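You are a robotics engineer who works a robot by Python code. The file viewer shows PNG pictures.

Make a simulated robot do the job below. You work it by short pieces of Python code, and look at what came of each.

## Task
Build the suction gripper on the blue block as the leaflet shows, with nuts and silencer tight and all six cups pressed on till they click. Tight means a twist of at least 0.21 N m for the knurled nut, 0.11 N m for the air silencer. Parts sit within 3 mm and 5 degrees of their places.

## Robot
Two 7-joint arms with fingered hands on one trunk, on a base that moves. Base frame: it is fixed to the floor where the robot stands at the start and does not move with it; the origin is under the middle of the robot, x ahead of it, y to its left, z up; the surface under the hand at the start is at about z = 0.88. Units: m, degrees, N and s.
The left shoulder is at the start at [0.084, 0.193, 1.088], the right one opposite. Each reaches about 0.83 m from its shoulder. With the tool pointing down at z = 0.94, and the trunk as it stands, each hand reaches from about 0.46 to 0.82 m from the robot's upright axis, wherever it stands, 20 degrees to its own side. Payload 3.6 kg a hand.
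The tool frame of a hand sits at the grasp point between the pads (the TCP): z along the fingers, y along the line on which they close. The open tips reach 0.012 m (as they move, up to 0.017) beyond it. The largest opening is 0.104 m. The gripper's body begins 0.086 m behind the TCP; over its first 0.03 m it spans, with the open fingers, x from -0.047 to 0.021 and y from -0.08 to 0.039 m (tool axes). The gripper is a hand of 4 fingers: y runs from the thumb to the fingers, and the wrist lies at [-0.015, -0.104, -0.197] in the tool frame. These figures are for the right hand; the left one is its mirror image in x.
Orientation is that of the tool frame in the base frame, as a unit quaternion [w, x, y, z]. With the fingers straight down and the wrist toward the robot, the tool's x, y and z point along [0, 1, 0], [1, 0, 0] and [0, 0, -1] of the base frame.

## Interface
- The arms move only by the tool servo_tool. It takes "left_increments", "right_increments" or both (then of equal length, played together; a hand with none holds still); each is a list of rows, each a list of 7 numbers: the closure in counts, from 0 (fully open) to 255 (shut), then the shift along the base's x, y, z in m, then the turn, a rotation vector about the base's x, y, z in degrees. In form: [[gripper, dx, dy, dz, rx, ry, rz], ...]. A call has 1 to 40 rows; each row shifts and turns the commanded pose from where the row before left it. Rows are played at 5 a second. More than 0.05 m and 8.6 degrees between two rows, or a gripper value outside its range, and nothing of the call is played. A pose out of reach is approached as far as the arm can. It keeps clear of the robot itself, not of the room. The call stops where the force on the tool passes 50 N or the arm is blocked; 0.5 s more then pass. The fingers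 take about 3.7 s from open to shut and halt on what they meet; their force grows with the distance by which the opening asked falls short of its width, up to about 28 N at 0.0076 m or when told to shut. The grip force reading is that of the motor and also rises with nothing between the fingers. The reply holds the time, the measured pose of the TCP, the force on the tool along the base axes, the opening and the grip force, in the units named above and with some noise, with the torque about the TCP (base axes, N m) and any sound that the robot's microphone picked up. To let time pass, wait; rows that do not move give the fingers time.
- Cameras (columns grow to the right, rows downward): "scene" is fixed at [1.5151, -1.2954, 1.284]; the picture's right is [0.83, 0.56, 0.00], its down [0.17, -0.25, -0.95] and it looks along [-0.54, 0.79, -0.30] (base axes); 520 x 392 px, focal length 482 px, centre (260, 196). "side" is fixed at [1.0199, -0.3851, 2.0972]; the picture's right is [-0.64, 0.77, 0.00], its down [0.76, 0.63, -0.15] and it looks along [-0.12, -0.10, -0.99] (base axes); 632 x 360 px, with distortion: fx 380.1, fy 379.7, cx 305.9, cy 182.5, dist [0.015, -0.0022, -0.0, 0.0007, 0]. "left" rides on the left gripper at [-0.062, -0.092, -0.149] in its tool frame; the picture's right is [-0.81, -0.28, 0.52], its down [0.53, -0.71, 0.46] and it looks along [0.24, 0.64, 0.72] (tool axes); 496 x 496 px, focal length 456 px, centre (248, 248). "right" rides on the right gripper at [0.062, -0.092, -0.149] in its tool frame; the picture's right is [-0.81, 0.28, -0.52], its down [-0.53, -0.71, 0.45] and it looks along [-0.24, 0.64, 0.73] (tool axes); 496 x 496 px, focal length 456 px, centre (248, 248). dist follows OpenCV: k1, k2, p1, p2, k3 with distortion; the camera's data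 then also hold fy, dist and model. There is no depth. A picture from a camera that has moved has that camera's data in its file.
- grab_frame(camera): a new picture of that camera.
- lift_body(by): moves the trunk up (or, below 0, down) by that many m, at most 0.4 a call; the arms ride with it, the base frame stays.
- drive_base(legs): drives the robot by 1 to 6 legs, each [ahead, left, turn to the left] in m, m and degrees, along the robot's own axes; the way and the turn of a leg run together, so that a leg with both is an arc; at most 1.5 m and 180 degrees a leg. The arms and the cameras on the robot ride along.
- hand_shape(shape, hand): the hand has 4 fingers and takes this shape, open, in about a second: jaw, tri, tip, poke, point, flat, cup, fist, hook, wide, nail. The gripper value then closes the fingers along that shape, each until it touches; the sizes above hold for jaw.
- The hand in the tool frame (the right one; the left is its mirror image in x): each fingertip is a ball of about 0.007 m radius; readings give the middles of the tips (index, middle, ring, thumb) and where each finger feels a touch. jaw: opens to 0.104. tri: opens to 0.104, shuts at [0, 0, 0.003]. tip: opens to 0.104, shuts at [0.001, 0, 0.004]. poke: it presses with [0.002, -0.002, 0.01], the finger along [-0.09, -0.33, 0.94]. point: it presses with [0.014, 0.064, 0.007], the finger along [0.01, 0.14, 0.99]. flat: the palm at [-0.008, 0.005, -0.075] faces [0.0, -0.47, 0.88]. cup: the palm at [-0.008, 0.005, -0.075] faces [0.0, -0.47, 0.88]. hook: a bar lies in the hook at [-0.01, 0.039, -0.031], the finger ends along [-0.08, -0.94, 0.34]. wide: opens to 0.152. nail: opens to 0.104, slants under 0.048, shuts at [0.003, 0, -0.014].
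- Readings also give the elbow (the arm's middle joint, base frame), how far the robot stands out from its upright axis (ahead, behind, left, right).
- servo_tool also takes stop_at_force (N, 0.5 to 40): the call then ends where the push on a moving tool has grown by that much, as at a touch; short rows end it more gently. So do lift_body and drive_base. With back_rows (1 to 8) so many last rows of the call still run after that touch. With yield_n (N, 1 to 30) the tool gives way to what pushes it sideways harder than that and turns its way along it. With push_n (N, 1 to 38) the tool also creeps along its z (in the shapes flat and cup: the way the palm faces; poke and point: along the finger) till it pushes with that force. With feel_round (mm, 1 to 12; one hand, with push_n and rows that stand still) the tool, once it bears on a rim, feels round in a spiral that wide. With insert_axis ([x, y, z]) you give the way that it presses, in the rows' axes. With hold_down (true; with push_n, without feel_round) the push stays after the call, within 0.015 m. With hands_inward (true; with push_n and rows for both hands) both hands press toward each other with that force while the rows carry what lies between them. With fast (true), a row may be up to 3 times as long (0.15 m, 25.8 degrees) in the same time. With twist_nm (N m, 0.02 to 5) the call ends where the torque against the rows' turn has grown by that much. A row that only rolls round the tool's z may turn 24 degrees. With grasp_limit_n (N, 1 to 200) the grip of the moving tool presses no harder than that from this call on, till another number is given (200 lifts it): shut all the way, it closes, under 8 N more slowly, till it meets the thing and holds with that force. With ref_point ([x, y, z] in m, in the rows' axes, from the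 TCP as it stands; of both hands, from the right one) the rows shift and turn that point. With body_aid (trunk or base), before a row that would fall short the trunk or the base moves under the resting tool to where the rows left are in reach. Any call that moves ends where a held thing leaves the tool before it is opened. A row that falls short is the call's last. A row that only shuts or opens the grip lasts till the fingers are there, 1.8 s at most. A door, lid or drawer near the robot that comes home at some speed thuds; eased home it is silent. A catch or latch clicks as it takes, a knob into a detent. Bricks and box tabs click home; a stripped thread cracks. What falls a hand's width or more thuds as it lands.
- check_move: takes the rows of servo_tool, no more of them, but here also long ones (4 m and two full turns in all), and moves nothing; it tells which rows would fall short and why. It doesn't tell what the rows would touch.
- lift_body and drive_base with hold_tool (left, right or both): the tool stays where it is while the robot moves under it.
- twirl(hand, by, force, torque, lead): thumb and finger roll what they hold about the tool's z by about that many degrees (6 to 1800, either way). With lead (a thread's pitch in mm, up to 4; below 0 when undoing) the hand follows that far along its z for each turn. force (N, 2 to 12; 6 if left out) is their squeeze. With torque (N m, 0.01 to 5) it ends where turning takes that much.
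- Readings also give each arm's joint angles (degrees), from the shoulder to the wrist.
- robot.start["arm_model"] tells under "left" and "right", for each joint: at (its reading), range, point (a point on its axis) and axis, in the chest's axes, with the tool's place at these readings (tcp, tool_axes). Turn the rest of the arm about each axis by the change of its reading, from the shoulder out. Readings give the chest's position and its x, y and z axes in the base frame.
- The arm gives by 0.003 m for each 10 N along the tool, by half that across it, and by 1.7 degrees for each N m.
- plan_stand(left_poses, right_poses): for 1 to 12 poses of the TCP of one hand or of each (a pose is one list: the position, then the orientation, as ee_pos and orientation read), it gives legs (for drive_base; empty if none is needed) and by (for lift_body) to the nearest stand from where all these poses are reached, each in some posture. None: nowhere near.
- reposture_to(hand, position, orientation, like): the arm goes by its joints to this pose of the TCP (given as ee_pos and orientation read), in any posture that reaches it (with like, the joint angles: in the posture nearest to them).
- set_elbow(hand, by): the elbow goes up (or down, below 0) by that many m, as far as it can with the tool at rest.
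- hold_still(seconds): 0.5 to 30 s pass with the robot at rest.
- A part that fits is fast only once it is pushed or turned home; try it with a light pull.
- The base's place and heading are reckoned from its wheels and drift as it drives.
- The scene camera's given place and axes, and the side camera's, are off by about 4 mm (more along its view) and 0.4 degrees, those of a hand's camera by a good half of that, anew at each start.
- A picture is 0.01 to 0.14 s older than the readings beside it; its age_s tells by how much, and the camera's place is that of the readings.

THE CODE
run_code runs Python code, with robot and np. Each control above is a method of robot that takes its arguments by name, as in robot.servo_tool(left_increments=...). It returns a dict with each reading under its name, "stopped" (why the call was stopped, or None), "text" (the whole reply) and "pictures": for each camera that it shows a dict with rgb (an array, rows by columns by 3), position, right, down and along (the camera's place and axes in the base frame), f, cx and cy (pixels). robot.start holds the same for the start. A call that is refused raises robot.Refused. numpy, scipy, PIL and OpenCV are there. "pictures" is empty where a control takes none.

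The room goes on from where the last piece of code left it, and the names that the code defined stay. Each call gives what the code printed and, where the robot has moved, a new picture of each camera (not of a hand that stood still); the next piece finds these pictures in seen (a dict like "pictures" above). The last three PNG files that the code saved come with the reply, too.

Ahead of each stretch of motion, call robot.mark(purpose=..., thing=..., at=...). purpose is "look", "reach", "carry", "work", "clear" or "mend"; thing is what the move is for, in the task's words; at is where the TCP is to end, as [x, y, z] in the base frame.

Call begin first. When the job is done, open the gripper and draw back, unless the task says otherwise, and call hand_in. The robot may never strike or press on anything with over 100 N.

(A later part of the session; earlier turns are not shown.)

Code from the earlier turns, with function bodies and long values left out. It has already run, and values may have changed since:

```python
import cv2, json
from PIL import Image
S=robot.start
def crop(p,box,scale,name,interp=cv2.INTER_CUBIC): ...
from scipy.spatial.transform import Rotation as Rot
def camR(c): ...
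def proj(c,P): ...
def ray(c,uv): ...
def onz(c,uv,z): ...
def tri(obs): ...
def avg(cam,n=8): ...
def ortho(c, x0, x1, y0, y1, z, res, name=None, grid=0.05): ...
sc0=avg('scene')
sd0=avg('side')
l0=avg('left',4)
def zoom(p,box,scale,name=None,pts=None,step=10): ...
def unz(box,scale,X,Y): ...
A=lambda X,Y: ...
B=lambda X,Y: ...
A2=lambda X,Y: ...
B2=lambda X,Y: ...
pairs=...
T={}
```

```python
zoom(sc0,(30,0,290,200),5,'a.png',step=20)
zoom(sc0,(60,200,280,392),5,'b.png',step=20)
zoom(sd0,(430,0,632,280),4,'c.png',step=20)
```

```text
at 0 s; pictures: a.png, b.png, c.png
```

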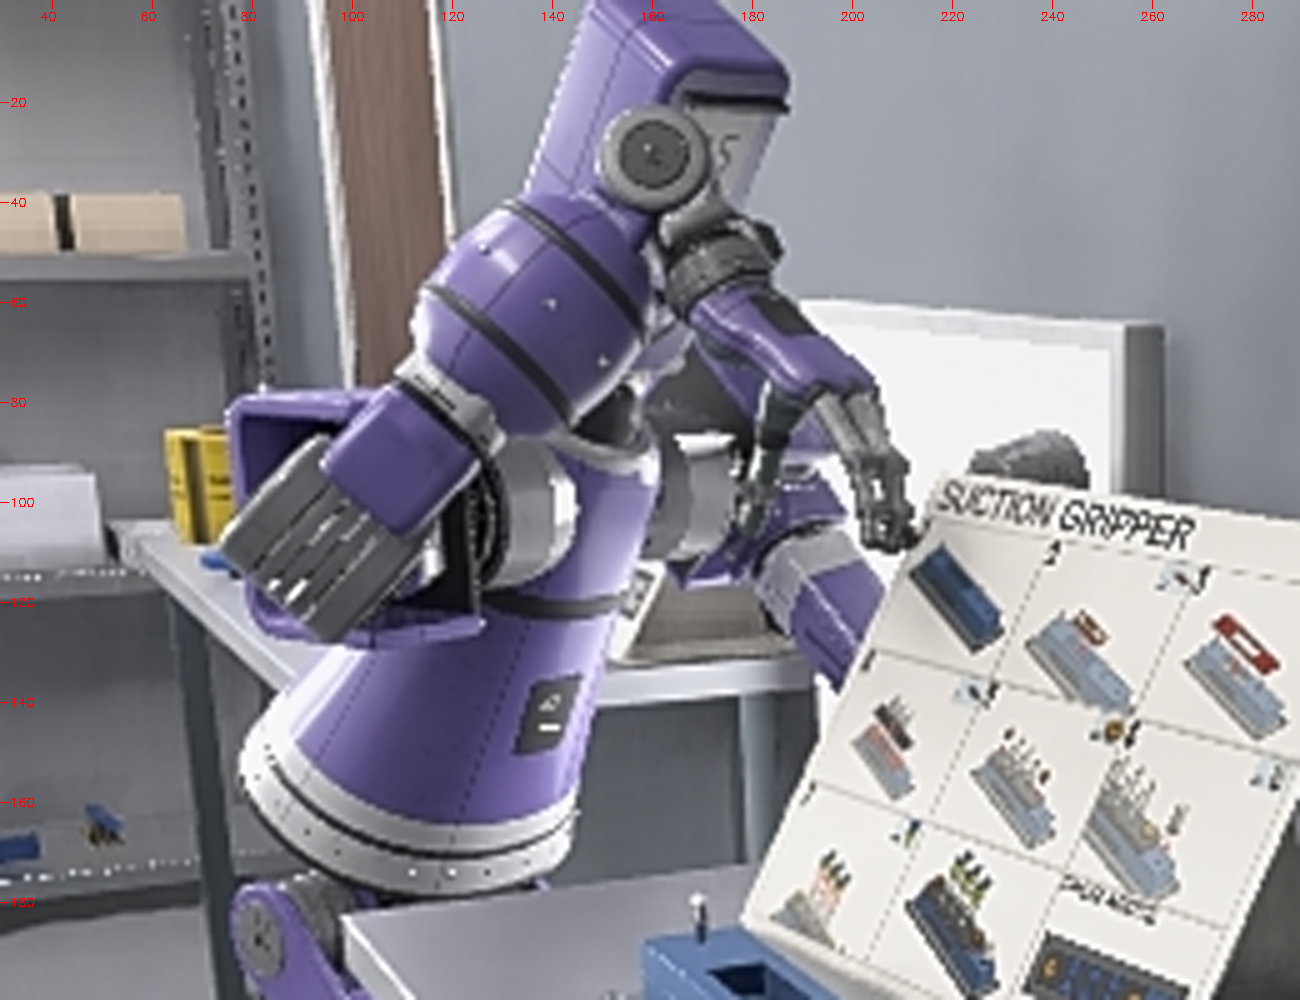

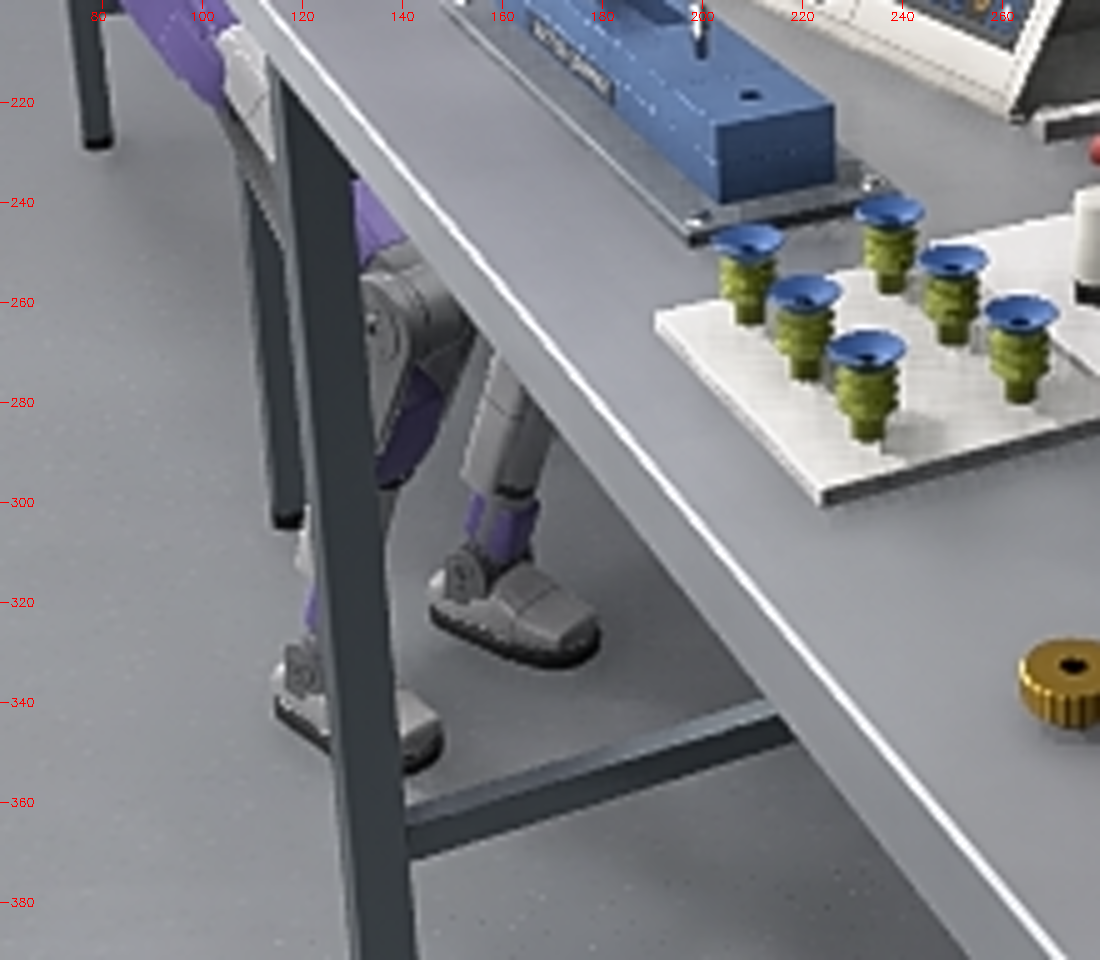

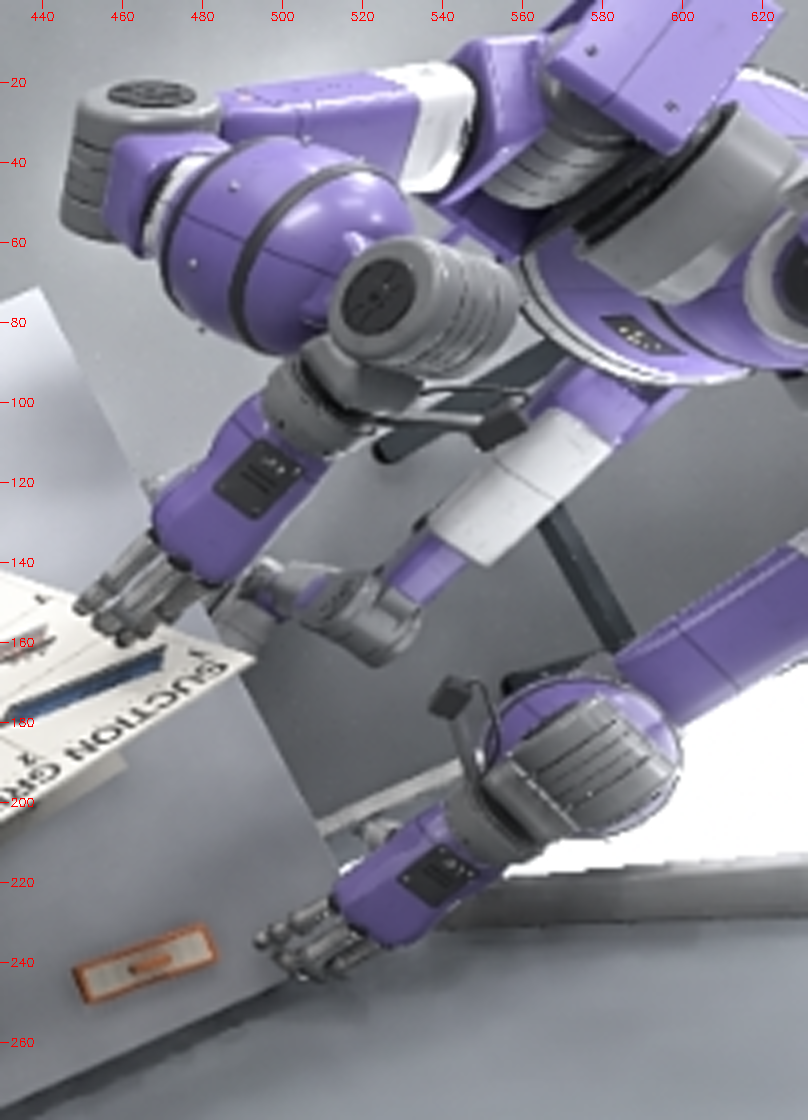

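```python
ZT=0.876
# table edges from the side camera
c0=onz(sd0,unz((430,0),4,39,287),ZT); print('corner',c0)
e1=onz(sd0,B2(0,315),ZT); print('edge',e1, np.degrees(np.arctan2(*(e1-c0)[[1,0]])))
TH=np.arctan2(*(e1-c0)[[1,0]]); O=np.array([c0[0],c0[1],0]); 
RT=Rot.from_euler('z',TH).as_matrix()
def tb(p): return (np.array(p,float)-O)@RT
def bt(q): return np.array(q,float)@RT.T+O
for k,p in T.items(): print(k,tb(p))
print('rear edge',tb(onz(sd0,unz((340,220),8,315,635),ZT)),tb(onz(sd0,unz((340,220),8,1260,215),ZT)))
print('leg2',tb(onz(sc0,(117,305),0)),tb(onz(sd0,(524,113),0)),tb(onz(sd0,(557,172),0)))
print('baseboard',tb(onz(sd0,(512,205),0)),tb(onz(sd0,(545,190),0)))
o1,d1=ray(sc0,(262,80));o2,d2=ray(sd0,(600,229.5))
s=np.linalg.solve(np.array([d1[:2],-d2[:2]]).T,(o2-o1)[:2]); print('board wall edge',tb(o1+s[0]*d1))
o1,d1=ray(sc0,(255,80));o2,d2=ray(sd0,(600,219))
s=np.linalg.solve(np.array([d1[:2],-d2[:2]]).T,(o2-o1)[:2]); print('board front edge',tb(o1+s[0]*d1))
print('robot',tb([0,0,0]),'L',tb(S['left_ee_pos']),'R',tb(S['right_ee_pos']))
print('casters',tb(onz(sd0,(127,3),0.03)),tb(onz(sd0,(154,4),0.03)),'right wall base',tb(onz(sd0,(55,228),0)),tb(onz(sd0,(5,60),0)))
G=lambda X,Y:tb(onz(sd0,unz((340,220),8,X,Y),ZT+.003))
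for n,xy in dict(c1=(59,440),c2=(116,576),c3=(697,313),c4=(637,181),h1=(135,484),h2=(620,269),w1=(232,394),w2=(267,473),w3=(525,356),w4=(490,280)).items(): print('gasket',n,G(*xy))
L=lambda X,Y:unz((230,30),6,X,Y); Gs=lambda X,Y:unz((340,220),8,X,Y)
for n,(a,b) in dict(f1=(L(570,124),Gs(872,174)),f2=(L(322,213),Gs(900,249)),f3=(L(140,1070),Gs(1157,160)),f4=(L(422,1025),Gs(1130,86)),tab=(L(310,490),Gs(1025,168))).items():
    p,e=tri([(l0,a),(sd0,b)]); print(n,p,tb(p),e[0])
print('easel', tb(onz(sd0,B(467,752),ZT)),tb(onz(sd0,B(1008,405),ZT)))
for n,xy in dict(b1=(135,271),b2=(171,358),b3=(620,170),b4=(585,84),p1=(335,211),p2=(353,256),p3=(516,188),p4=(497,144)).items(): print('block',n,tb(onz(sd0,B(*xy),.9186)))
```

```text
corner [ 0.2935 -0.4019  0.876 ]
edge [ 1.2239 -0.8729  0.876 ] -26.85198536613983
hole [0.5789 0.1306 0.9186]
stud1top [0.3123 0.1311 0.942 ]
stud2top [0.521  0.1307 0.9422]
leafTL [0.1216 0.3578 1.133 ]
leafTR [0.539  0.4184 1.1361]
leafBR [0.5609 0.2715 0.8784]
leafBL [0.1476 0.2084 0.8766]
nutA [0.9825 0.057  0.89  ]
nutB [0.8126 0.2965 0.8881]
sil [0.7655 0.1966 0.9266]
cup1 [0.7156 0.0717 0.9162]
cup2 [0.7672 0.0717 0.9163]
cup3 [0.8189 0.0714 0.9165]
cup4 [0.7156 0.131  0.9158]
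cup5 [0.7676 0.1311 0.9155]
cup6 [0.819  0.1312 0.9162]
trayc [0.8449 0.0418 0.8824]
trayc2 [0.6913 0.0419 0.8821]
trayc3 [0.8435 0.2265 0.8843]
pl1 [0.9285 0.1965 0.8809]
pl2 [0.9826 0.2057 0.8821]
pl3 [0.9359 0.4501 0.8804]
plh1 [0.9514 0.2198 0.8815]
plh2 [0.9136 0.4265 0.8816]
st1 [0.926  0.2703 0.9463]
st2 [0.9574 0.2754 0.9466]
st6 [0.9381 0.3729 0.9459]
gh [0.3349 0.5199 0.875 ]
H [0.7455 0.2706 0.8843]
rear edge [0.5034 0.5963 0.876 ] [0.0939 0.5974 0.876 ]
leg2 [-0.7697  0.1661 -0.    ] [-0.7884  0.1718  0.    ] [-0.793   0.5468  0.    ]
baseboard [-0.4783  0.6122  0.    ] [-0.6836  0.6098  0.    ]
board wall edge [-0.0224  0.5984  1.1562]
board front edge [-0.0299  0.5745  1.1566]
robot [-0.4434  0.226   0.    ] L [0.0443 0.5359 0.9147] R [0.1298 0.2773 1.1138]
casters [ 1.0599 -1.3499  0.03  ] [ 0.9162 -1.2818  0.03  ] right wall base [ 1.8696 -0.2632  0.    ] [ 1.8364 -1.3087  0.    ]
gasket c1 [0.5643 0.4897 0.879 ]
gasket c2 [0.5652 0.5453 0.879 ]
gasket c3 [0.3146 0.544  0.879 ]
gasket c4 [0.3137 0.4887 0.879 ]
gasket h1 [0.544  0.5166 0.879 ]
gasket h2 [0.3348 0.5169 0.879 ]
gasket w1 [0.4949 0.5004 0.879 ]
gasket w2 [0.4951 0.5331 0.879 ]
gasket w3 [0.3836 0.5324 0.879 ]
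gasket w4 [0.3835 0.5006 0.879 ]
f1 [ 0.7361 -0.0413  0.893 ] [0.232  0.5217 0.893 ] 0.001004314887472842
f2 [ 0.7521 -0.016   0.8923] [0.2349 0.5514 0.8923] 0.0005314476919168073
f3 [0.66   0.0408 0.891 ] [0.127  0.5605 0.891 ] 0.0007767201153393362
f4 [0.6438 0.0158 0.8922] [0.1238 0.5309 0.8922] 0.0009851534686672835
tab [ 0.6988 -0.0003  0.9032] [0.1802 0.5413 0.9032] 0.0010075013065503058
easel [0.5282 0.4569 0.876 ] [0.1165 0.3941 0.876 ]
block b1 [0.6013 0.0981 0.9186]
block b2 [0.6023 0.1584 0.9186]
block b3 [0.2923 0.16   0.9186]
block b4 [0.2888 0.0997 0.9186]
block p1 [0.4696 0.1126 0.9186]
block p2 [0.4709 0.1438 0.9186]
block p3 [0.3579 0.1445 0.9186]
block p4 [0.357  0.1135 0.9186]
at 0 s; pictures: none, as the robot has not moved
```

```python
from scipy.spatial.transform import Slerp
from scipy.optimize import least_squares
from scipy.interpolate import CubicSpline, PchipInterpolator
ST=dict(S)
def upd(r):
    for k,v in r.items():
        if k not in('pictures',): ST[k]=v
    return r
def q2R(q): return Rot.from_quat([q[1],q[2],q[3],q[0]]).as_matrix()
def R2q(R): x,y,z,w=Rot.from_matrix(R).as_quat(); return [float(w),float(x),float(y),float(z)]
def pose(h): return np.array(ST[h+'_ee_pos'],float),q2R(ST[h+'_orientation'])
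R0=np.array([[0,1,0],[1,0,0],[0,0,-1.]]).T
def Rz(d): return Rot.from_euler('z',d,degrees=True).as_matrix()
def Rx(d): return Rot.from_euler('x',d,degrees=True).as_matrix()
def Ry(d): return Rot.from_euler('y',d,degrees=True).as_matrix()
def ori(yaw,roll=0,pitch=0):
    # yaw: direction of tool y in the bench frame; roll about tool y, pitch about tool x
    return RT@Rz(yaw)@R0@Ry(roll)@Rx(pitch)
def cnt(w): return float(np.clip(255*(1-w/0.104),0,255))
AM=S['arm_model']
def chest(): return np.array(ST['chest position'],float),np.array(ST['chest axes'],float).T
def fk(h,q,ch=None):
    m=AM[h]; cp,cR=ch or chest()
    R=np.eye(3);t=np.zeros(3);pts=[];axs=[]
    for i in range(7):
        p=R@np.array(m['point'][i])+t; a=R@np.array(m['axis'][i]); a/=np.linalg.norm(a)
        pts.append(cp+cR@p);axs.append(cR@a)
        Ri=Rot.from_rotvec(a*np.radians(q[i]-m['at'][i])).as_matrix()
        R=Ri@R; t=Ri@(t-p)+p
    return cp+cR@(R@np.array(m['tcp'])+t), cR@R@np.array(m['tool_axes']).T, np.array(pts), np.array(axs)
def ik(h,q,p,R,ch=None,it=40):
    q=np.array(q,float); rg=np.array(AM[h]['range'])
    for _ in range(it):
        P,Rr,pts,axs=fk(h,q,ch)
        e=np.r_[p-P,0.2*Rot.from_matrix(R@Rr.T).as_rotvec()]
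        if np.linalg.norm(e)<2e-4: break
        J=np.vstack([np.cross(axs,P-pts).T,0.2*axs.T])
        free=np.ones(7,bool)
        for _ in range(3):
            Jf=J*free; dq=np.degrees(Jf.T@np.linalg.solve(Jf@Jf.T+2e-4*np.eye(6),e))
            bad=((q+dq<rg[:,0])&(q<=rg[:,0]+.01))|((q+dq>rg[:,1])&(q>=rg[:,1]-.01))
            if not bad.any(): break
            free&=~bad
        q=np.clip(q+dq*min(1,10/max(abs(dq).max(),1e-9)),rg[:,0],rg[:,1])
    return q,np.linalg.norm(e)
for h in('left','right'):
    P,R,pts,ax=fk(h,ST[h+'_joint angles']); print(h,P,ST[h+'_ee_pos'],pts[3],ST[h+'_elbow'],pts[5])
GR={'left':0.,'right':0.}
def path(h,wps,v=0.04,w=7.0,start=None,nmin=2):
    # wps: list of (p,R,grip); smooth path through them, eased at both ends
    p0,Rs=start or pose(h)
    Ps=[p0]+[np.array(x[0],float) for x in wps]; Rl=[Rs]; Gl=[GR[h]]
    for x in wps:
        Rl.append(x[1] if len(x)>1 and x[1] is not None else Rl[-1]); Gl.append(x[2] if len(x)>2 and x[2] is not None else Gl[-1])
    d=[max(np.linalg.norm(Ps[i+1]-Ps[i])/v,np.degrees(Rot.from_matrix(Rl[i+1]@Rl[i].T).magnitude())/w,abs(Gl[i+1]-Gl[i])/18,1e-3) for i in range(len(wps))]
    s=np.r_[0,np.cumsum(d)]
    fp=PchipInterpolator(s,np.array(Ps)@RT); fr=Slerp(s,Rot.from_matrix(np.array(Rl)))
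    n=max(nmin,int(np.ceil(s[-1]+1.5)))
    while True:
        wt=np.minimum(1,np.minimum(np.arange(n)+.8,n-np.arange(n)-.2)/2.2); tt=np.r_[0,np.cumsum(wt)]/wt.sum()*s[-1]; tt[-1]=s[-1]
        P=fp(tt)@RT.T; Rr=fr(np.clip(tt,0,s[-1])); g=np.interp(tt,s,Gl)
        dP=np.diff(P,axis=0); dR=np.degrees((Rr[1:]*Rr[:-1].inv()).as_rotvec())
        if np.linalg.norm(dP,axis=1).max()<=0.0495 and np.linalg.norm(dR,axis=1).max()<=8.5: break
        n+=1
    return [[float(g[i+1])]+[float(a) for a in dP[i]]+[float(a) for a in dR[i]] for i in range(n)]
def sim(h,rows,ch=None,q=None,start=None,every=1):
    p,R=start or pose(h); q=ST[h+'_joint angles'] if q is None else q; out=[]
    for i,r in enumerate(rows):
        p=p+np.array(r[1:4]); R=Rot.from_rotvec(r[4:7],degrees=True).as_matrix()@R
        q,e=ik(h,q,p,R,ch); _,_,pts,_=fk(h,q,ch); out.append((p,R,q,pts))
        if every and (i%every==0 or i==len(rows)-1): print(i,'tcp',tb(p).round(3),'elb',tb(pts[3]).round(3),'wr',tb(pts[5]).round(3),q.round(0),round(e,4))
    return out
for ro in(-20,20): print(ro, tb(bt([.18,.541,.9])+ori(-5.3,ro)@[.015,-.104,-.197]))
rows=path('left',[(bt([.09,.53,.945]),ori(12,10),60),(bt([.178,.53,.94]),ori(-5.3,20),140),(bt([.18,.541,.9]),None,140)])
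sim('left',rows)
r=robot.check_move(left_increments=rows); print({k:v for k,v in r.items() if k!='pictures'})
```

```text
left [0.5748 0.0569 0.9163] [0.5751, 0.0562, 0.9147] [0.3186 0.162  0.8843] [0.3184, 0.1643, 0.8819] [0.4704 0.0718 1.1136]
right [ 0.5353 -0.2145  1.1156] [0.5346, -0.2131, 1.1138] [ 0.3154 -0.4017  1.1103] [0.3151, -0.4033, 1.109] [ 0.4306 -0.2296  1.3127]
-20 [0.084  0.6317 1.08  ]
20 [0.0715 0.4976 1.0902]
0 tcp [0.048 0.535 0.919] elb [-0.229  0.515  0.888] wr [-0.052  0.501  1.117] [  78.   -4.  -20.  105.   -1. -114.   18.] 0.0001
1 tcp [0.058 0.533 0.929] elb [-0.22   0.518  0.9  ] wr [-0.041  0.497  1.127] [  81.   -4.  -21.  103.    0. -114.   15.] 0.0
2 tcp [0.071 0.531 0.939] elb [-0.211  0.521  0.914] wr [-0.028  0.493  1.136] [  84.   -4.  -22.   99.    2. -112.   12.] 0.0
3 tcp [0.085 0.53  0.945] elb [-0.203  0.523  0.925] wr [-0.014  0.49   1.142] [  87.   -5.  -23.   95.    3. -110.    9.] 0.0
4 tcp [0.101 0.53  0.945] elb [-0.198  0.523  0.935] wr [0.002 0.489 1.141] [  89.   -5.  -25.   90.    4. -107.    6.] 0.0
5 tcp [0.124 0.53  0.945] elb [-0.191  0.522  0.947] wr [0.022 0.488 1.139] [  91.   -5.  -26.   84.    5. -102.    3.] 0.0
6 tcp [0.148 0.53  0.944] elb [-0.183  0.52   0.96 ] wr [0.044 0.487 1.137] [ 94.  -6. -27.  77.   7. -97.  -1.] 0.0
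7 tcp [0.167 0.53  0.942] elb [-0.177  0.518  0.973] wr [0.061 0.487 1.134] [ 96.  -7. -27.  71.   8. -93.  -4.] 0.0
8 tcp [0.178 0.53  0.94 ] elb [-0.175  0.518  0.978] wr [0.069 0.487 1.131] [ 98.  -7. -28.  68.   9. -90.  -8.] 0.0
9 tcp [0.18  0.536 0.917] elb [-0.18   0.52   0.966] wr [0.071 0.493 1.107] [ 95.  -7. -29.  68.   9. -87.  -8.] 0.0
10 tcp [0.18  0.541 0.9  ] elb [-0.185  0.521  0.958] wr [0.071 0.497 1.091] [ 94.  -6. -29.  68.   9. -85.  -8.] 0.0
{'stopped': None, 'text': 'every row is in reach\nleft fingertips at the last pose, as now bent (base frame): [[0.745, -0.035, 0.896], [0.755, -0.021, 0.901], [0.763, -0.01, 0.911], [0.649, 0.032, 0.899]]', 'every row is in reach': '', 'left fingertips at the last pose, as now bent (base frame)': [[0.745, -0.035, 0.896], [0.755, -0.021, 0.901], [0.763, -0.01, 0.911], [0.649, 0.032, 0.899]]}
at 0 s; pictures: scene, side
```

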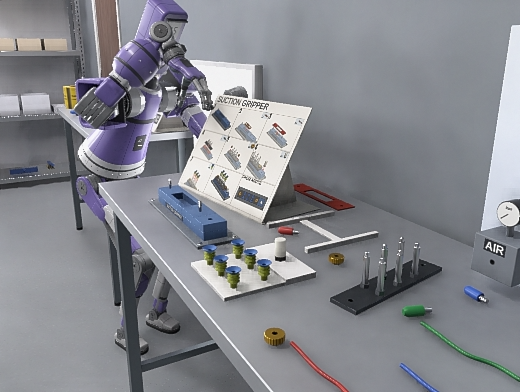

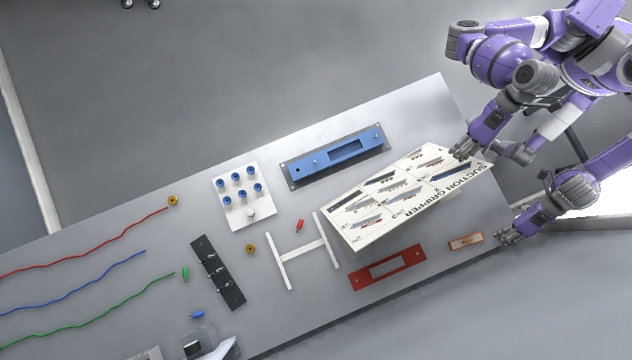

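```python
def P7(q,R): return [float(a) for a in bt(q)]+R2q(R)
def legs_end(legs,start=None):
    x,y,h=start if start is not None else ST['robot x, y, heading']
    for a,l,t in legs:
        n=50
        for i in range(n):
            hh=np.radians(h+t*(i+.5)/n); x+=(a*np.cos(hh)-l*np.sin(hh))/n; y+=(a*np.sin(hh)+l*np.cos(hh))/n
        h+=t
    return tb([x,y,0])[:2],h-np.degrees(TH)
def ps(**k):
    r=robot.plan_stand(**k); print(r['text']); 
    if r.get('legs'): print('  ->',legs_end(r['legs']))
    return r
r=ps(left_poses=[P7([.414,.129,.92],ori(0,20))],right_poses=[P7([.544,.517,.885],ori(135)),P7([.68,.495,.88],ori(90)),P7([.4166,.109,.925],ori(90))])
print({k:v for k,v in r.items() if k!='pictures'})
r=ps(left_poses=[P7([.414,.129,.92],ori(0,20))])
r=ps(right_poses=[P7([.544,.517,.885],ori(135)),P7([.68,.495,.88],ori(90))])
r=ps(right_poses=[P7([.72,.07,.9],ori(90)),P7([.82,.13,.9],ori(90)),P7([.37,.115,1.02],ori(180)),P7([.47,.147,1.02],ori(180))])
# filter model
def fm(x):
    u,v,yaw,zt,Lh,Wh,H,tl,tw,th=x
    Q=np.array([[Lh,-Wh,0],[Lh,Wh,0],[-Lh,Wh,0],[-Lh,-Wh,0],[Lh,-Wh,-H],[-Lh,-Wh,-H],[-Lh,Wh,-H],[tl,-tw,th],[tl,tw,th],[-tl,tw,th],[-tl,-tw,th],[tl,-tw,0],[-tl,-tw,0],[-tl,tw,0]])
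    return bt(Q@Rz(yaw).T+[u,v,zt])
obsL=np.array([L(*a) for a in [(570,121),(322,211),(138,1070),(422,1025),(607,172),(468,1074),(180,1114),(360,355),(315,367),(260,621),(310,608),(410,425),(363,686),(311,696)]])
obsS=np.array([Gs(*a) for a in [(872,174),(900,249),(1157,160),(1130,86)]])
f=least_squares(lambda x:np.r_[(proj(l0,fm(x))-obsL).ravel(),.3*(proj(sd0,fm(x)[:4])-obsS).ravel()],[.18,.541,-5,.89,.054,.015,.01,.015,.003,.012])
print(f.x,np.abs(f.fun).max()); FX=f.x
```

```text
legs: [[0.75, -0.825, 0.0], [0.0, 0.0, 90.0]]
by: 0.0
  -> (array([ 0.5923, -0.1742]), np.float64(116.65198536613983))
{'stopped': None, 'text': 'legs: [[0.75, -0.825, 0.0], [0.0, 0.0, 90.0]]\nby: 0.0', 'legs': [[0.75, -0.825, 0.0], [0.0, 0.0, 90.0]], 'by': 0.0}
legs: [[0.075, -0.525, 0.0]]
by: 0.0
  -> (array([-0.1456, -0.2089]), np.float64(26.65198536613983))
legs: [[0.6, -0.6, 0.0], [0.0, 0.0, 60.0]]
by: 0.1
  -> (array([ 0.3573, -0.0404]), np.float64(86.65198536613983))
legs: [[0.45, -0.75, 0.0], [0.0, 0.0, 30.0]]
by: -0.1
  -> (array([ 0.2905, -0.2417]), np.float64(56.651985366139826))
[ 0.1795  0.5416 -4.5037  0.8931  0.0551  0.0147  0.0083  0.0158  0.0026  0.0113] 1.5157477667963377
at 0 s; pictures: scene, side
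```

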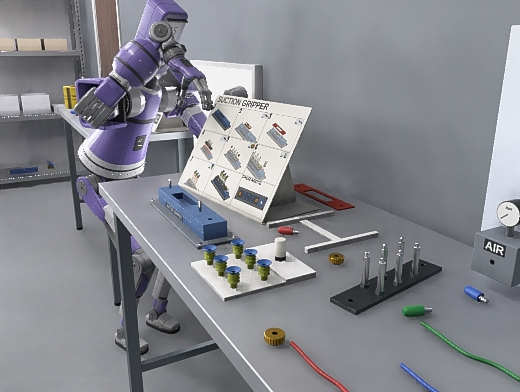

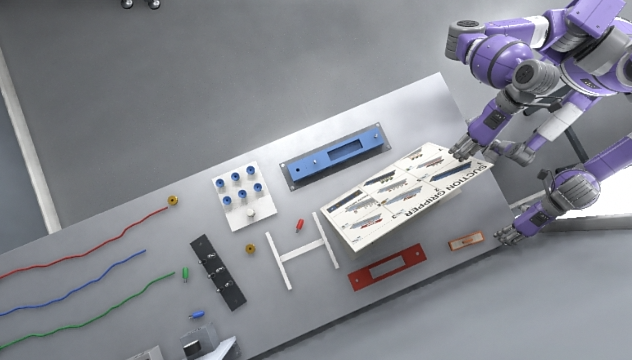

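```python
def show(r,h=None):
    upd(r)
    print('t',r.get('t'),'stopped',r.get('stopped'))
    for hh in ([h] if h else ['left','right']):
        if hh+'_ee_pos' in r:
            p,R=pose(hh); M=RT.T@R
            print(hh,'tcp',tb(p).round(4),'y',M[:,1].round(3),'z',M[:,2].round(3),'F',(np.array(r[hh+'_force'])@RT).round(1),'T',(np.array(r[hh+'_wrist_torque'])@RT).round(2),'w',r[hh+'_width'],'gf',r[hh+'_grasp_force'])
            print('  q',r.get(hh+'_joint angles'),'elb',tb(r[hh+'_elbow']).round(3),'tips',r.get(hh+'_fingertips'))
    known=('stopped','text','t','pictures','chest axes')
    sk=('_ee_pos','_orientation','_force','_wrist_torque','_width','_grasp_force','_shape','_fingertips','_joint angles','_elbow')
    print('  ',{k:v for k,v in r.items() if k not in known and not k.endswith(sk)})
    return r
def servo(h,rows,quiet=False,**k):
    r=robot.servo_tool(**{h+'_increments':rows},**k); GR[h]=rows[-1][0]
    return upd(r) if quiet else show(r,h)
def mark(purpose,thing,q): robot.mark(purpose=purpose,thing=thing,at=[float(a) for a in q])
Rf=ori(-4.5,18)
pg=bt([.1795,.5416,.9025]); pre=pg-Rf[:,2]*0.028
mark('reach','filter',pg)
show(robot.hand_shape(shape='tip',hand='left'),'left')
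rows=path('left',[(bt([.10,.530,.936]),ori(12,10),60),(pre,Rf,cnt(.046))])
r=servo('left',rows)
```

```text
t 0.9 stopped None
left tcp [0.0442 0.5358 0.9147] y [ 0.893  0.449 -0.001] z [-0.001 -0.002 -1.   ] F [ 0.6 -0.4  0.2] T [ 0.02 -0.02 -0.02] w 0.1035 gf 0.1
  q [77.3, -3.9, -19.3, 106.5, -1.5, -114.3, 19.0] elb [-0.234  0.516  0.882] tips [[0.0003, 0.0578, 0.0026], [0.0095, -0.003, -0.0431], [0.0248, -0.0066, -0.0508], [-0.0001, -0.0585, 0.0024]]
   {'trunk travel left (down, up)': [-0.318, 0.218], 'robot x, y, heading': [-0.0039, 0.0028, -0.2], 'stands out': [0.642, 0.281, 0.26, 0.481], 'chest position': [0.0664, 0.0002, 1.0997]}
t 1.9 stopped stopped in row 3 (left hand): the arm was blocked (forearm on something outside); the commanded pose is now the measured one
left tcp [0.0534 0.5332 0.9215] y [ 0.911  0.412 -0.005] z [-0.02   0.033 -0.999] F [ 0.8  0.3 -0.4] T [0.   0.01 0.01] w 0.0424 gf 18.4
  q [80.4, -2.3, -22.4, 103.3, 1.8, -113.7, 19.8] elb [-0.224  0.524  0.896] tips [[-0.0014, 0.024, 0.0081], [0.0092, -0.003, -0.0508], [0.0248, -0.0065, -0.0586], [-0.0011, -0.0307, 0.0051]]
   {"left joints allow a turn about the tool's z of": [130.0, -40.0], 'the left forearm leant on something, up to 17 N': '', 'trunk travel left (down, up)': [-0.319, 0.217], 'robot x, y, heading': [-0.0039, 0.0028, -0.2], 'stands out': [0.626, 0.281, 0.26, 0.481], 'chest position': [0.066, 0.0, 1.1001], 'stops so far': 1, 'stopped in row 3 (left hand)': 'the arm was blocked (forearm on something outside); the commanded pose is now the measured one'}
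at 2 s; pictures: scene, left, side
```

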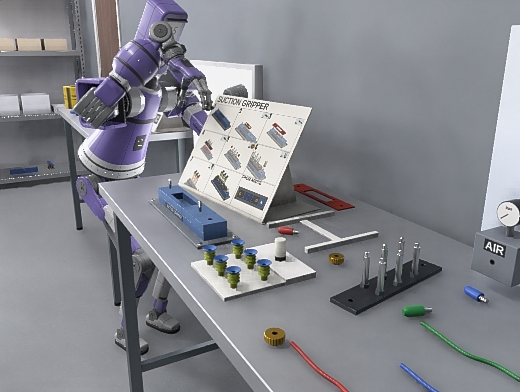

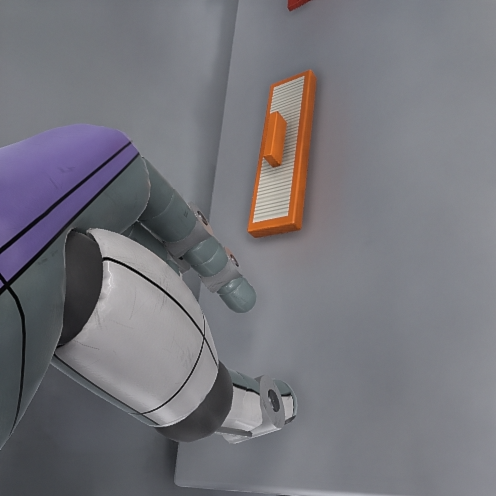

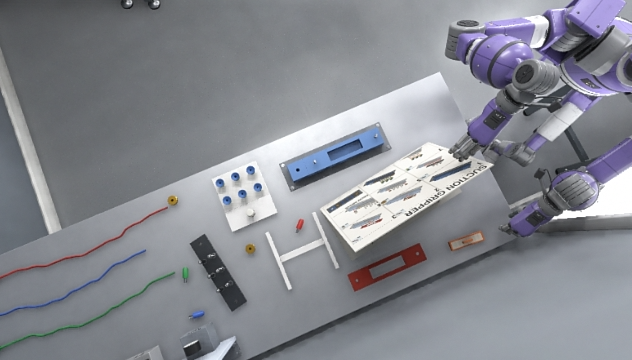

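```python
r=robot.grab_frame(camera='left'); print(r['text']); upd(r)
l1=r['pictures']['left']; p,R=pose('left'); print('cam in tool',R.T@(l1['position']-p))
print(np.round(rows,3)[:,0])
zoom(l1,(180,50,360,440),3,'a.png',pts=list(proj(l1,fm(FX)))+list(proj(l1,p+np.array(ST['left_fingertips'])@R.T)),step=20)
zoom(seen['side'],(470,120,632,280),6,'b.png',step=20)
```

```text
taken
cam in tool [-0.0629 -0.0918 -0.1493]
[  6.183  20.095  37.099  54.102  71.106  88.109 105.113 122.116 136.028 142.212]
at 3 s; pictures: a.png, b.png
```

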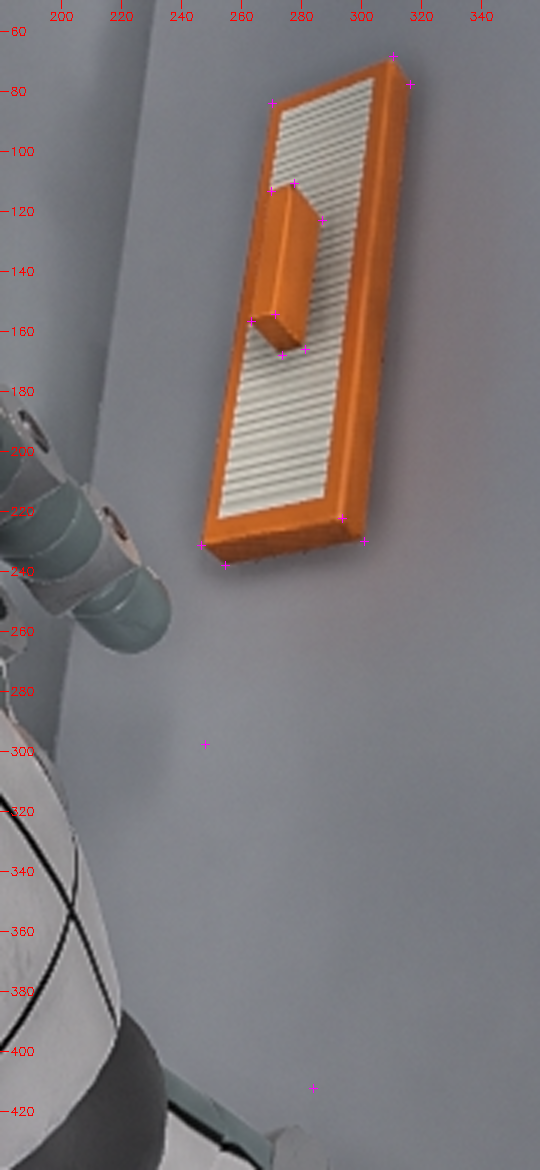

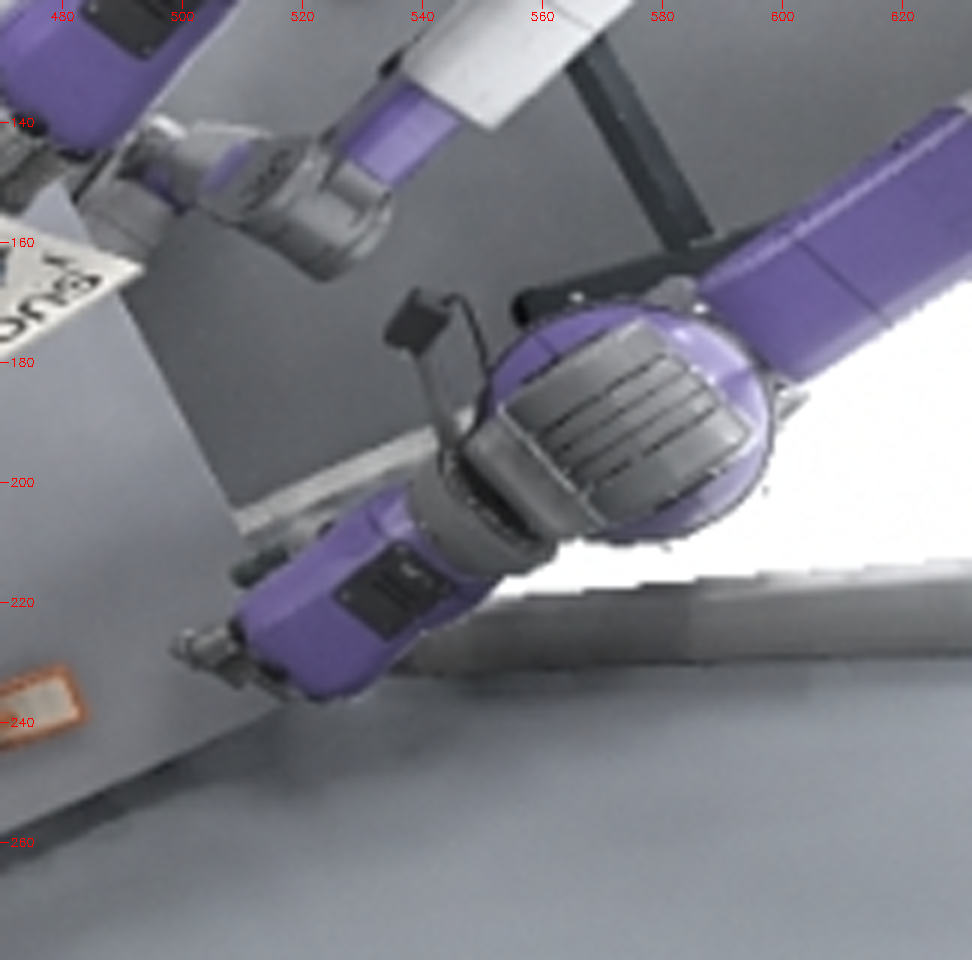

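```python
r=robot.hold_still(seconds=0.5); print(r['text']); upd(r)
```

```text
t: 3.2
left_ee_pos: [0.5822, 0.0497, 0.9214]
left_orientation: [-0.014, 0.723, 0.69, 0.012]
left_force: [0.3, -0.2, -0.8]
left_mean force: [0.1, -0.05, -0.21]
left_wrist_torque: [0.01, -0.01, 0.0]
left_width: 0.0903
left_grasp_force: 0.0
left_shape: tip
left_fingertips: [[0.0003, 0.0523, 0.0035], [0.0091, -0.0043, -0.0468], [0.0256, -0.007, -0.0549], [0.0, -0.0531, 0.0027]]
left_joint angles: [80.3, -2.3, -22.3, 103.4, 1.8, -113.7, 19.7]
left_elbow: [0.3307, 0.1671, 0.8955]
right_ee_pos: [0.5344, -0.2134, 1.1138]
right_orientation: [0.001, 0.707, 0.707, 0.001]
right_force: [-0.1, -0.2, -0.1]
right_mean force: [0.23, 0.16, 0.03]
right_wrist_torque: [0.0, 0.03, 0.01]
right_width: 0.1036
right_grasp_force: 0.1
right_shape: jaw
right_fingertips: [[0.0061, 0.0585, 0.0032], [-0.0115, 0.0591, 0.0042], [-0.0278, 0.0586, 0.0], [-0.0004, -0.0596, 0.0017]]
right_joint angles: [123.5, 45.8, -45.3, 104.3, -111.4, 110.7, -135.5]
right_elbow: [0.3151, -0.4033, 1.109]
trunk travel left (down, up): [-0.319, 0.217]
robot x, y, heading: [-0.0039, 0.0028, -0.2]
stands out: [0.642, 0.281, 0.26, 0.481]
chest position: [0.0662, 0.0, 1.1001]
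chest axes: [[0.8358, 0.0001, -0.549], [0.0, 1.0, 0.0002], [0.549, -0.0002, 0.8358]]
stops so far: 1
at 3 s; pictures: scene, left, side
```

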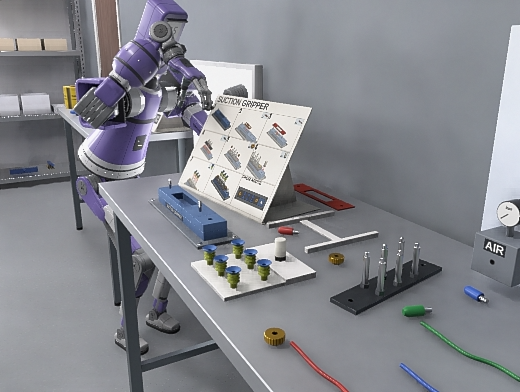

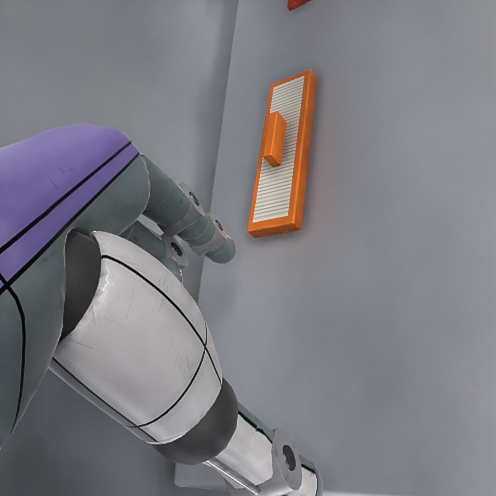

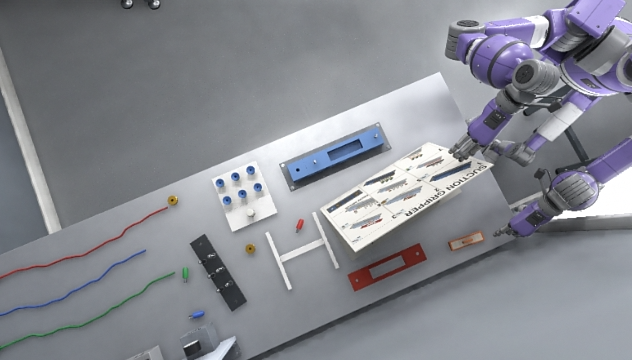

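```python
def stand():
    x,y,h=ST['robot x, y, heading']; return tb([x,y,0])[:2],h-np.degrees(TH)
def leg_to(cur,tgt):
    (p0,h0),(p1,h1)=cur,tgt
    d=Rz(-h0)[:2,:2]@(np.array(p1)-np.array(p0)); t=np.radians(h1-h0)
    if abs(t)>1e-4:
        V=np.array([[np.sin(t),-(1-np.cos(t))],[1-np.cos(t),np.sin(t)]])/t; d=np.linalg.solve(V,d)
    return [float(d[0]),float(d[1]),float(h1-h0)]
GR['left']=37.
p0,h0=stand(); print(p0,h0)
mark('mend','filter',pose('left')[0]+RT@[0.005,-.13,0])
r=show(robot.drive_base(legs=[leg_to((p0,h0),(p0+[0.005,-.13],h0))]))
print(stand())
rows=path('left',[(bt([.11,.48,.94]),ori(12,10),100),(pre+[0,0,.005],Rf,cnt(.046))])
sim('left',rows,every=2)
```

```text
[-0.4481  0.2267] 26.65198536613983
t 5.2 stopped None
left tcp [0.0611 0.402  0.9212] y [ 0.911  0.413 -0.001] z [-0.016  0.033 -0.999] F [-0.7 -0.9 -0.4] T [ 0.    0.   -0.03] w 0.0903 gf 0.0
  q [80.3, -2.3, -22.4, 103.3, 1.7, -113.6, 19.8] elb [-0.218  0.396  0.896] tips [[0.0003, 0.0523, 0.0035], [0.0091, -0.0043, -0.0468], [0.0256, -0.007, -0.0549], [0.0, -0.0531, 0.0027]]
right tcp [0.1387 0.1456 1.1141] y [0.891 0.454 0.003] z [ 0.003  0.001 -1.   ] F [0.9 0.1 0.5] T [-0.   -0.01  0.  ] w 0.1036 gf 0.1
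  q [123.5, 45.8, -45.3, 104.3, -111.4, 110.7, -135.5] elb [ 0.029 -0.121  1.11 ] tips [[0.0061, 0.0585, 0.0032], [-0.0115, 0.0591, 0.0042], [-0.0278, 0.0586, 0.0], [-0.0004, -0.0596, 0.0017]]
   {'trunk travel left (down, up)': [-0.319, 0.217], 'robot x, y, heading': [-0.0511, -0.1199, -0.0], 'stands out': [0.642, 0.281, 0.26, 0.481], 'chest position': [0.0132, -0.1213, 1.1009], 'stops so far': 1}
(array([-0.4348,  0.0959]), np.float64(26.85198536613983))
0 tcp [0.064 0.41  0.924] elb [-0.219  0.399  0.901] wr [-0.034  0.374  1.122] [  81.   -1.  -22.  102.    3. -113.   18.] 0.0002
2 tcp [0.086 0.45  0.937] elb [-0.211  0.422  0.924] wr [-0.012  0.411  1.134] [  86.    2.  -20.   94.    8. -108.   10.] 0.0
4 tcp [0.121 0.491 0.94 ] elb [-0.203  0.44   0.952] wr [0.02  0.45  1.136] [ 92.   4. -20.  81.  12. -98.  -1.] 0.0
6 tcp [0.168 0.526 0.936] elb [-0.189  0.447  0.99 ] wr [0.061 0.487 1.129] [100.   4. -22.  62.  18. -84. -16.] 0.0001
7 tcp [0.179 0.533 0.934] elb [-0.185  0.446  1.   ] wr [0.071 0.495 1.126] [102.   4. -22.  57.  19. -81. -20.] 0.0
at 5 s; pictures: scene, right, left, side
```

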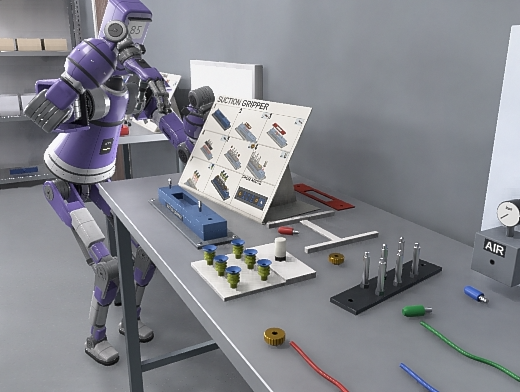

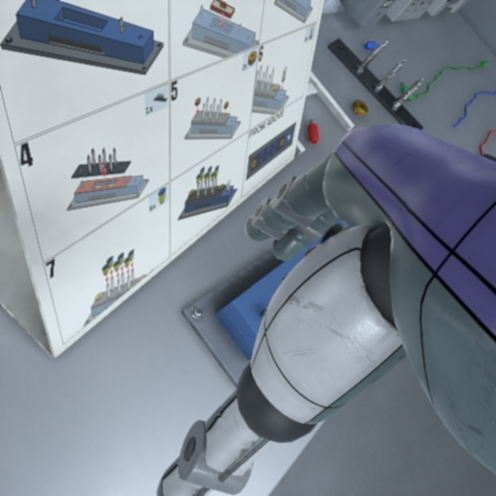

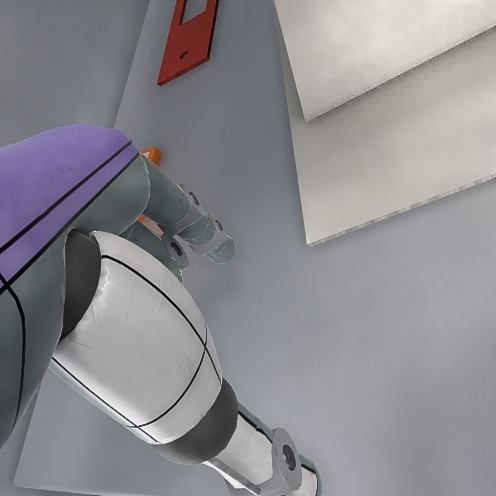

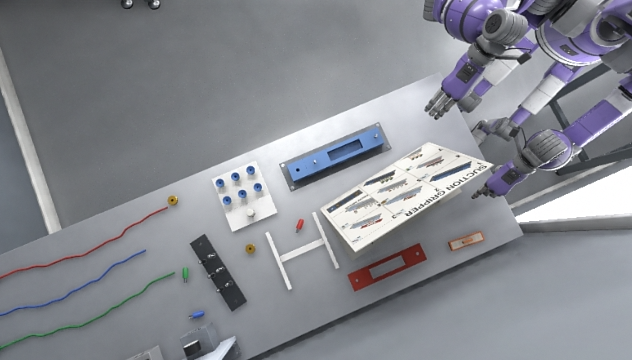

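```python
r1=avg('right',6); l2=avg('left',2)
def leaflet(c,name,W=1400):
    TL,TR,BL=T['leafTL'],T['leafTR'],T['leafBL']
    H=int(W*0.3/0.42); a,b=np.meshgrid(np.linspace(-.05,1.05,W),np.linspace(-.05,1.08,H))
    P=TL+a.reshape(-1,1)*(TR-TL)+b.reshape(-1,1)*(BL-TL)
    uv=proj(c,P).astype(np.float32)
    Image.fromarray(cv2.remap(c['rgb'],uv[:,0].reshape(a.shape),uv[:,1].reshape(a.shape),cv2.INTER_CUBIC)).save(name)
leaflet(r1,'a.png')
mark('reach','filter',pg)
rows=path('left',[(bt([.10,.48,.94]),ori(12,10),100),(pre+[0,0,.005],Rf,cnt(.046))])
r=servo('left',rows)
l3=avg('left',3); p,R=pose('left')
zoom(l3,(170,170,350,496),3.5,'b.png',pts=list(proj(l3,fm(FX)))+list(proj(l3,p+np.array(ST['left_fingertips'])@R.T)),step=20)
```

```text
t 7.3 stopped None
left tcp [0.1786 0.5323 0.9344] y [ 0.997 -0.077 -0.007] z [ 0.017  0.305 -0.952] F [ 0.2 -0.1 -0.8] T [ 0.01 -0.02 -0.01] w 0.0408 gf 0.1
  q [105.1, 8.3, -33.5, 56.4, 28.9, -79.0, -13.9] elb [-0.193  0.468  1.012] tips [[-0.0009, 0.0237, 0.0027], [0.0083, -0.0039, -0.0485], [0.0251, -0.0072, -0.0568], [-0.0003, -0.0269, 0.0029]]
   {"left joints allow a turn about the tool's z of": [30.0, -80.0], 'trunk travel left (down, up)': [-0.319, 0.217], 'robot x, y, heading': [-0.0513, -0.1201, -0.0], 'stands out': [0.788, 0.281, 0.295, 0.481], 'chest position': [0.0133, -0.1213, 1.1004], 'stops so far': 1}
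at 7 s; pictures: scene, left, side, a.png, b.png
```

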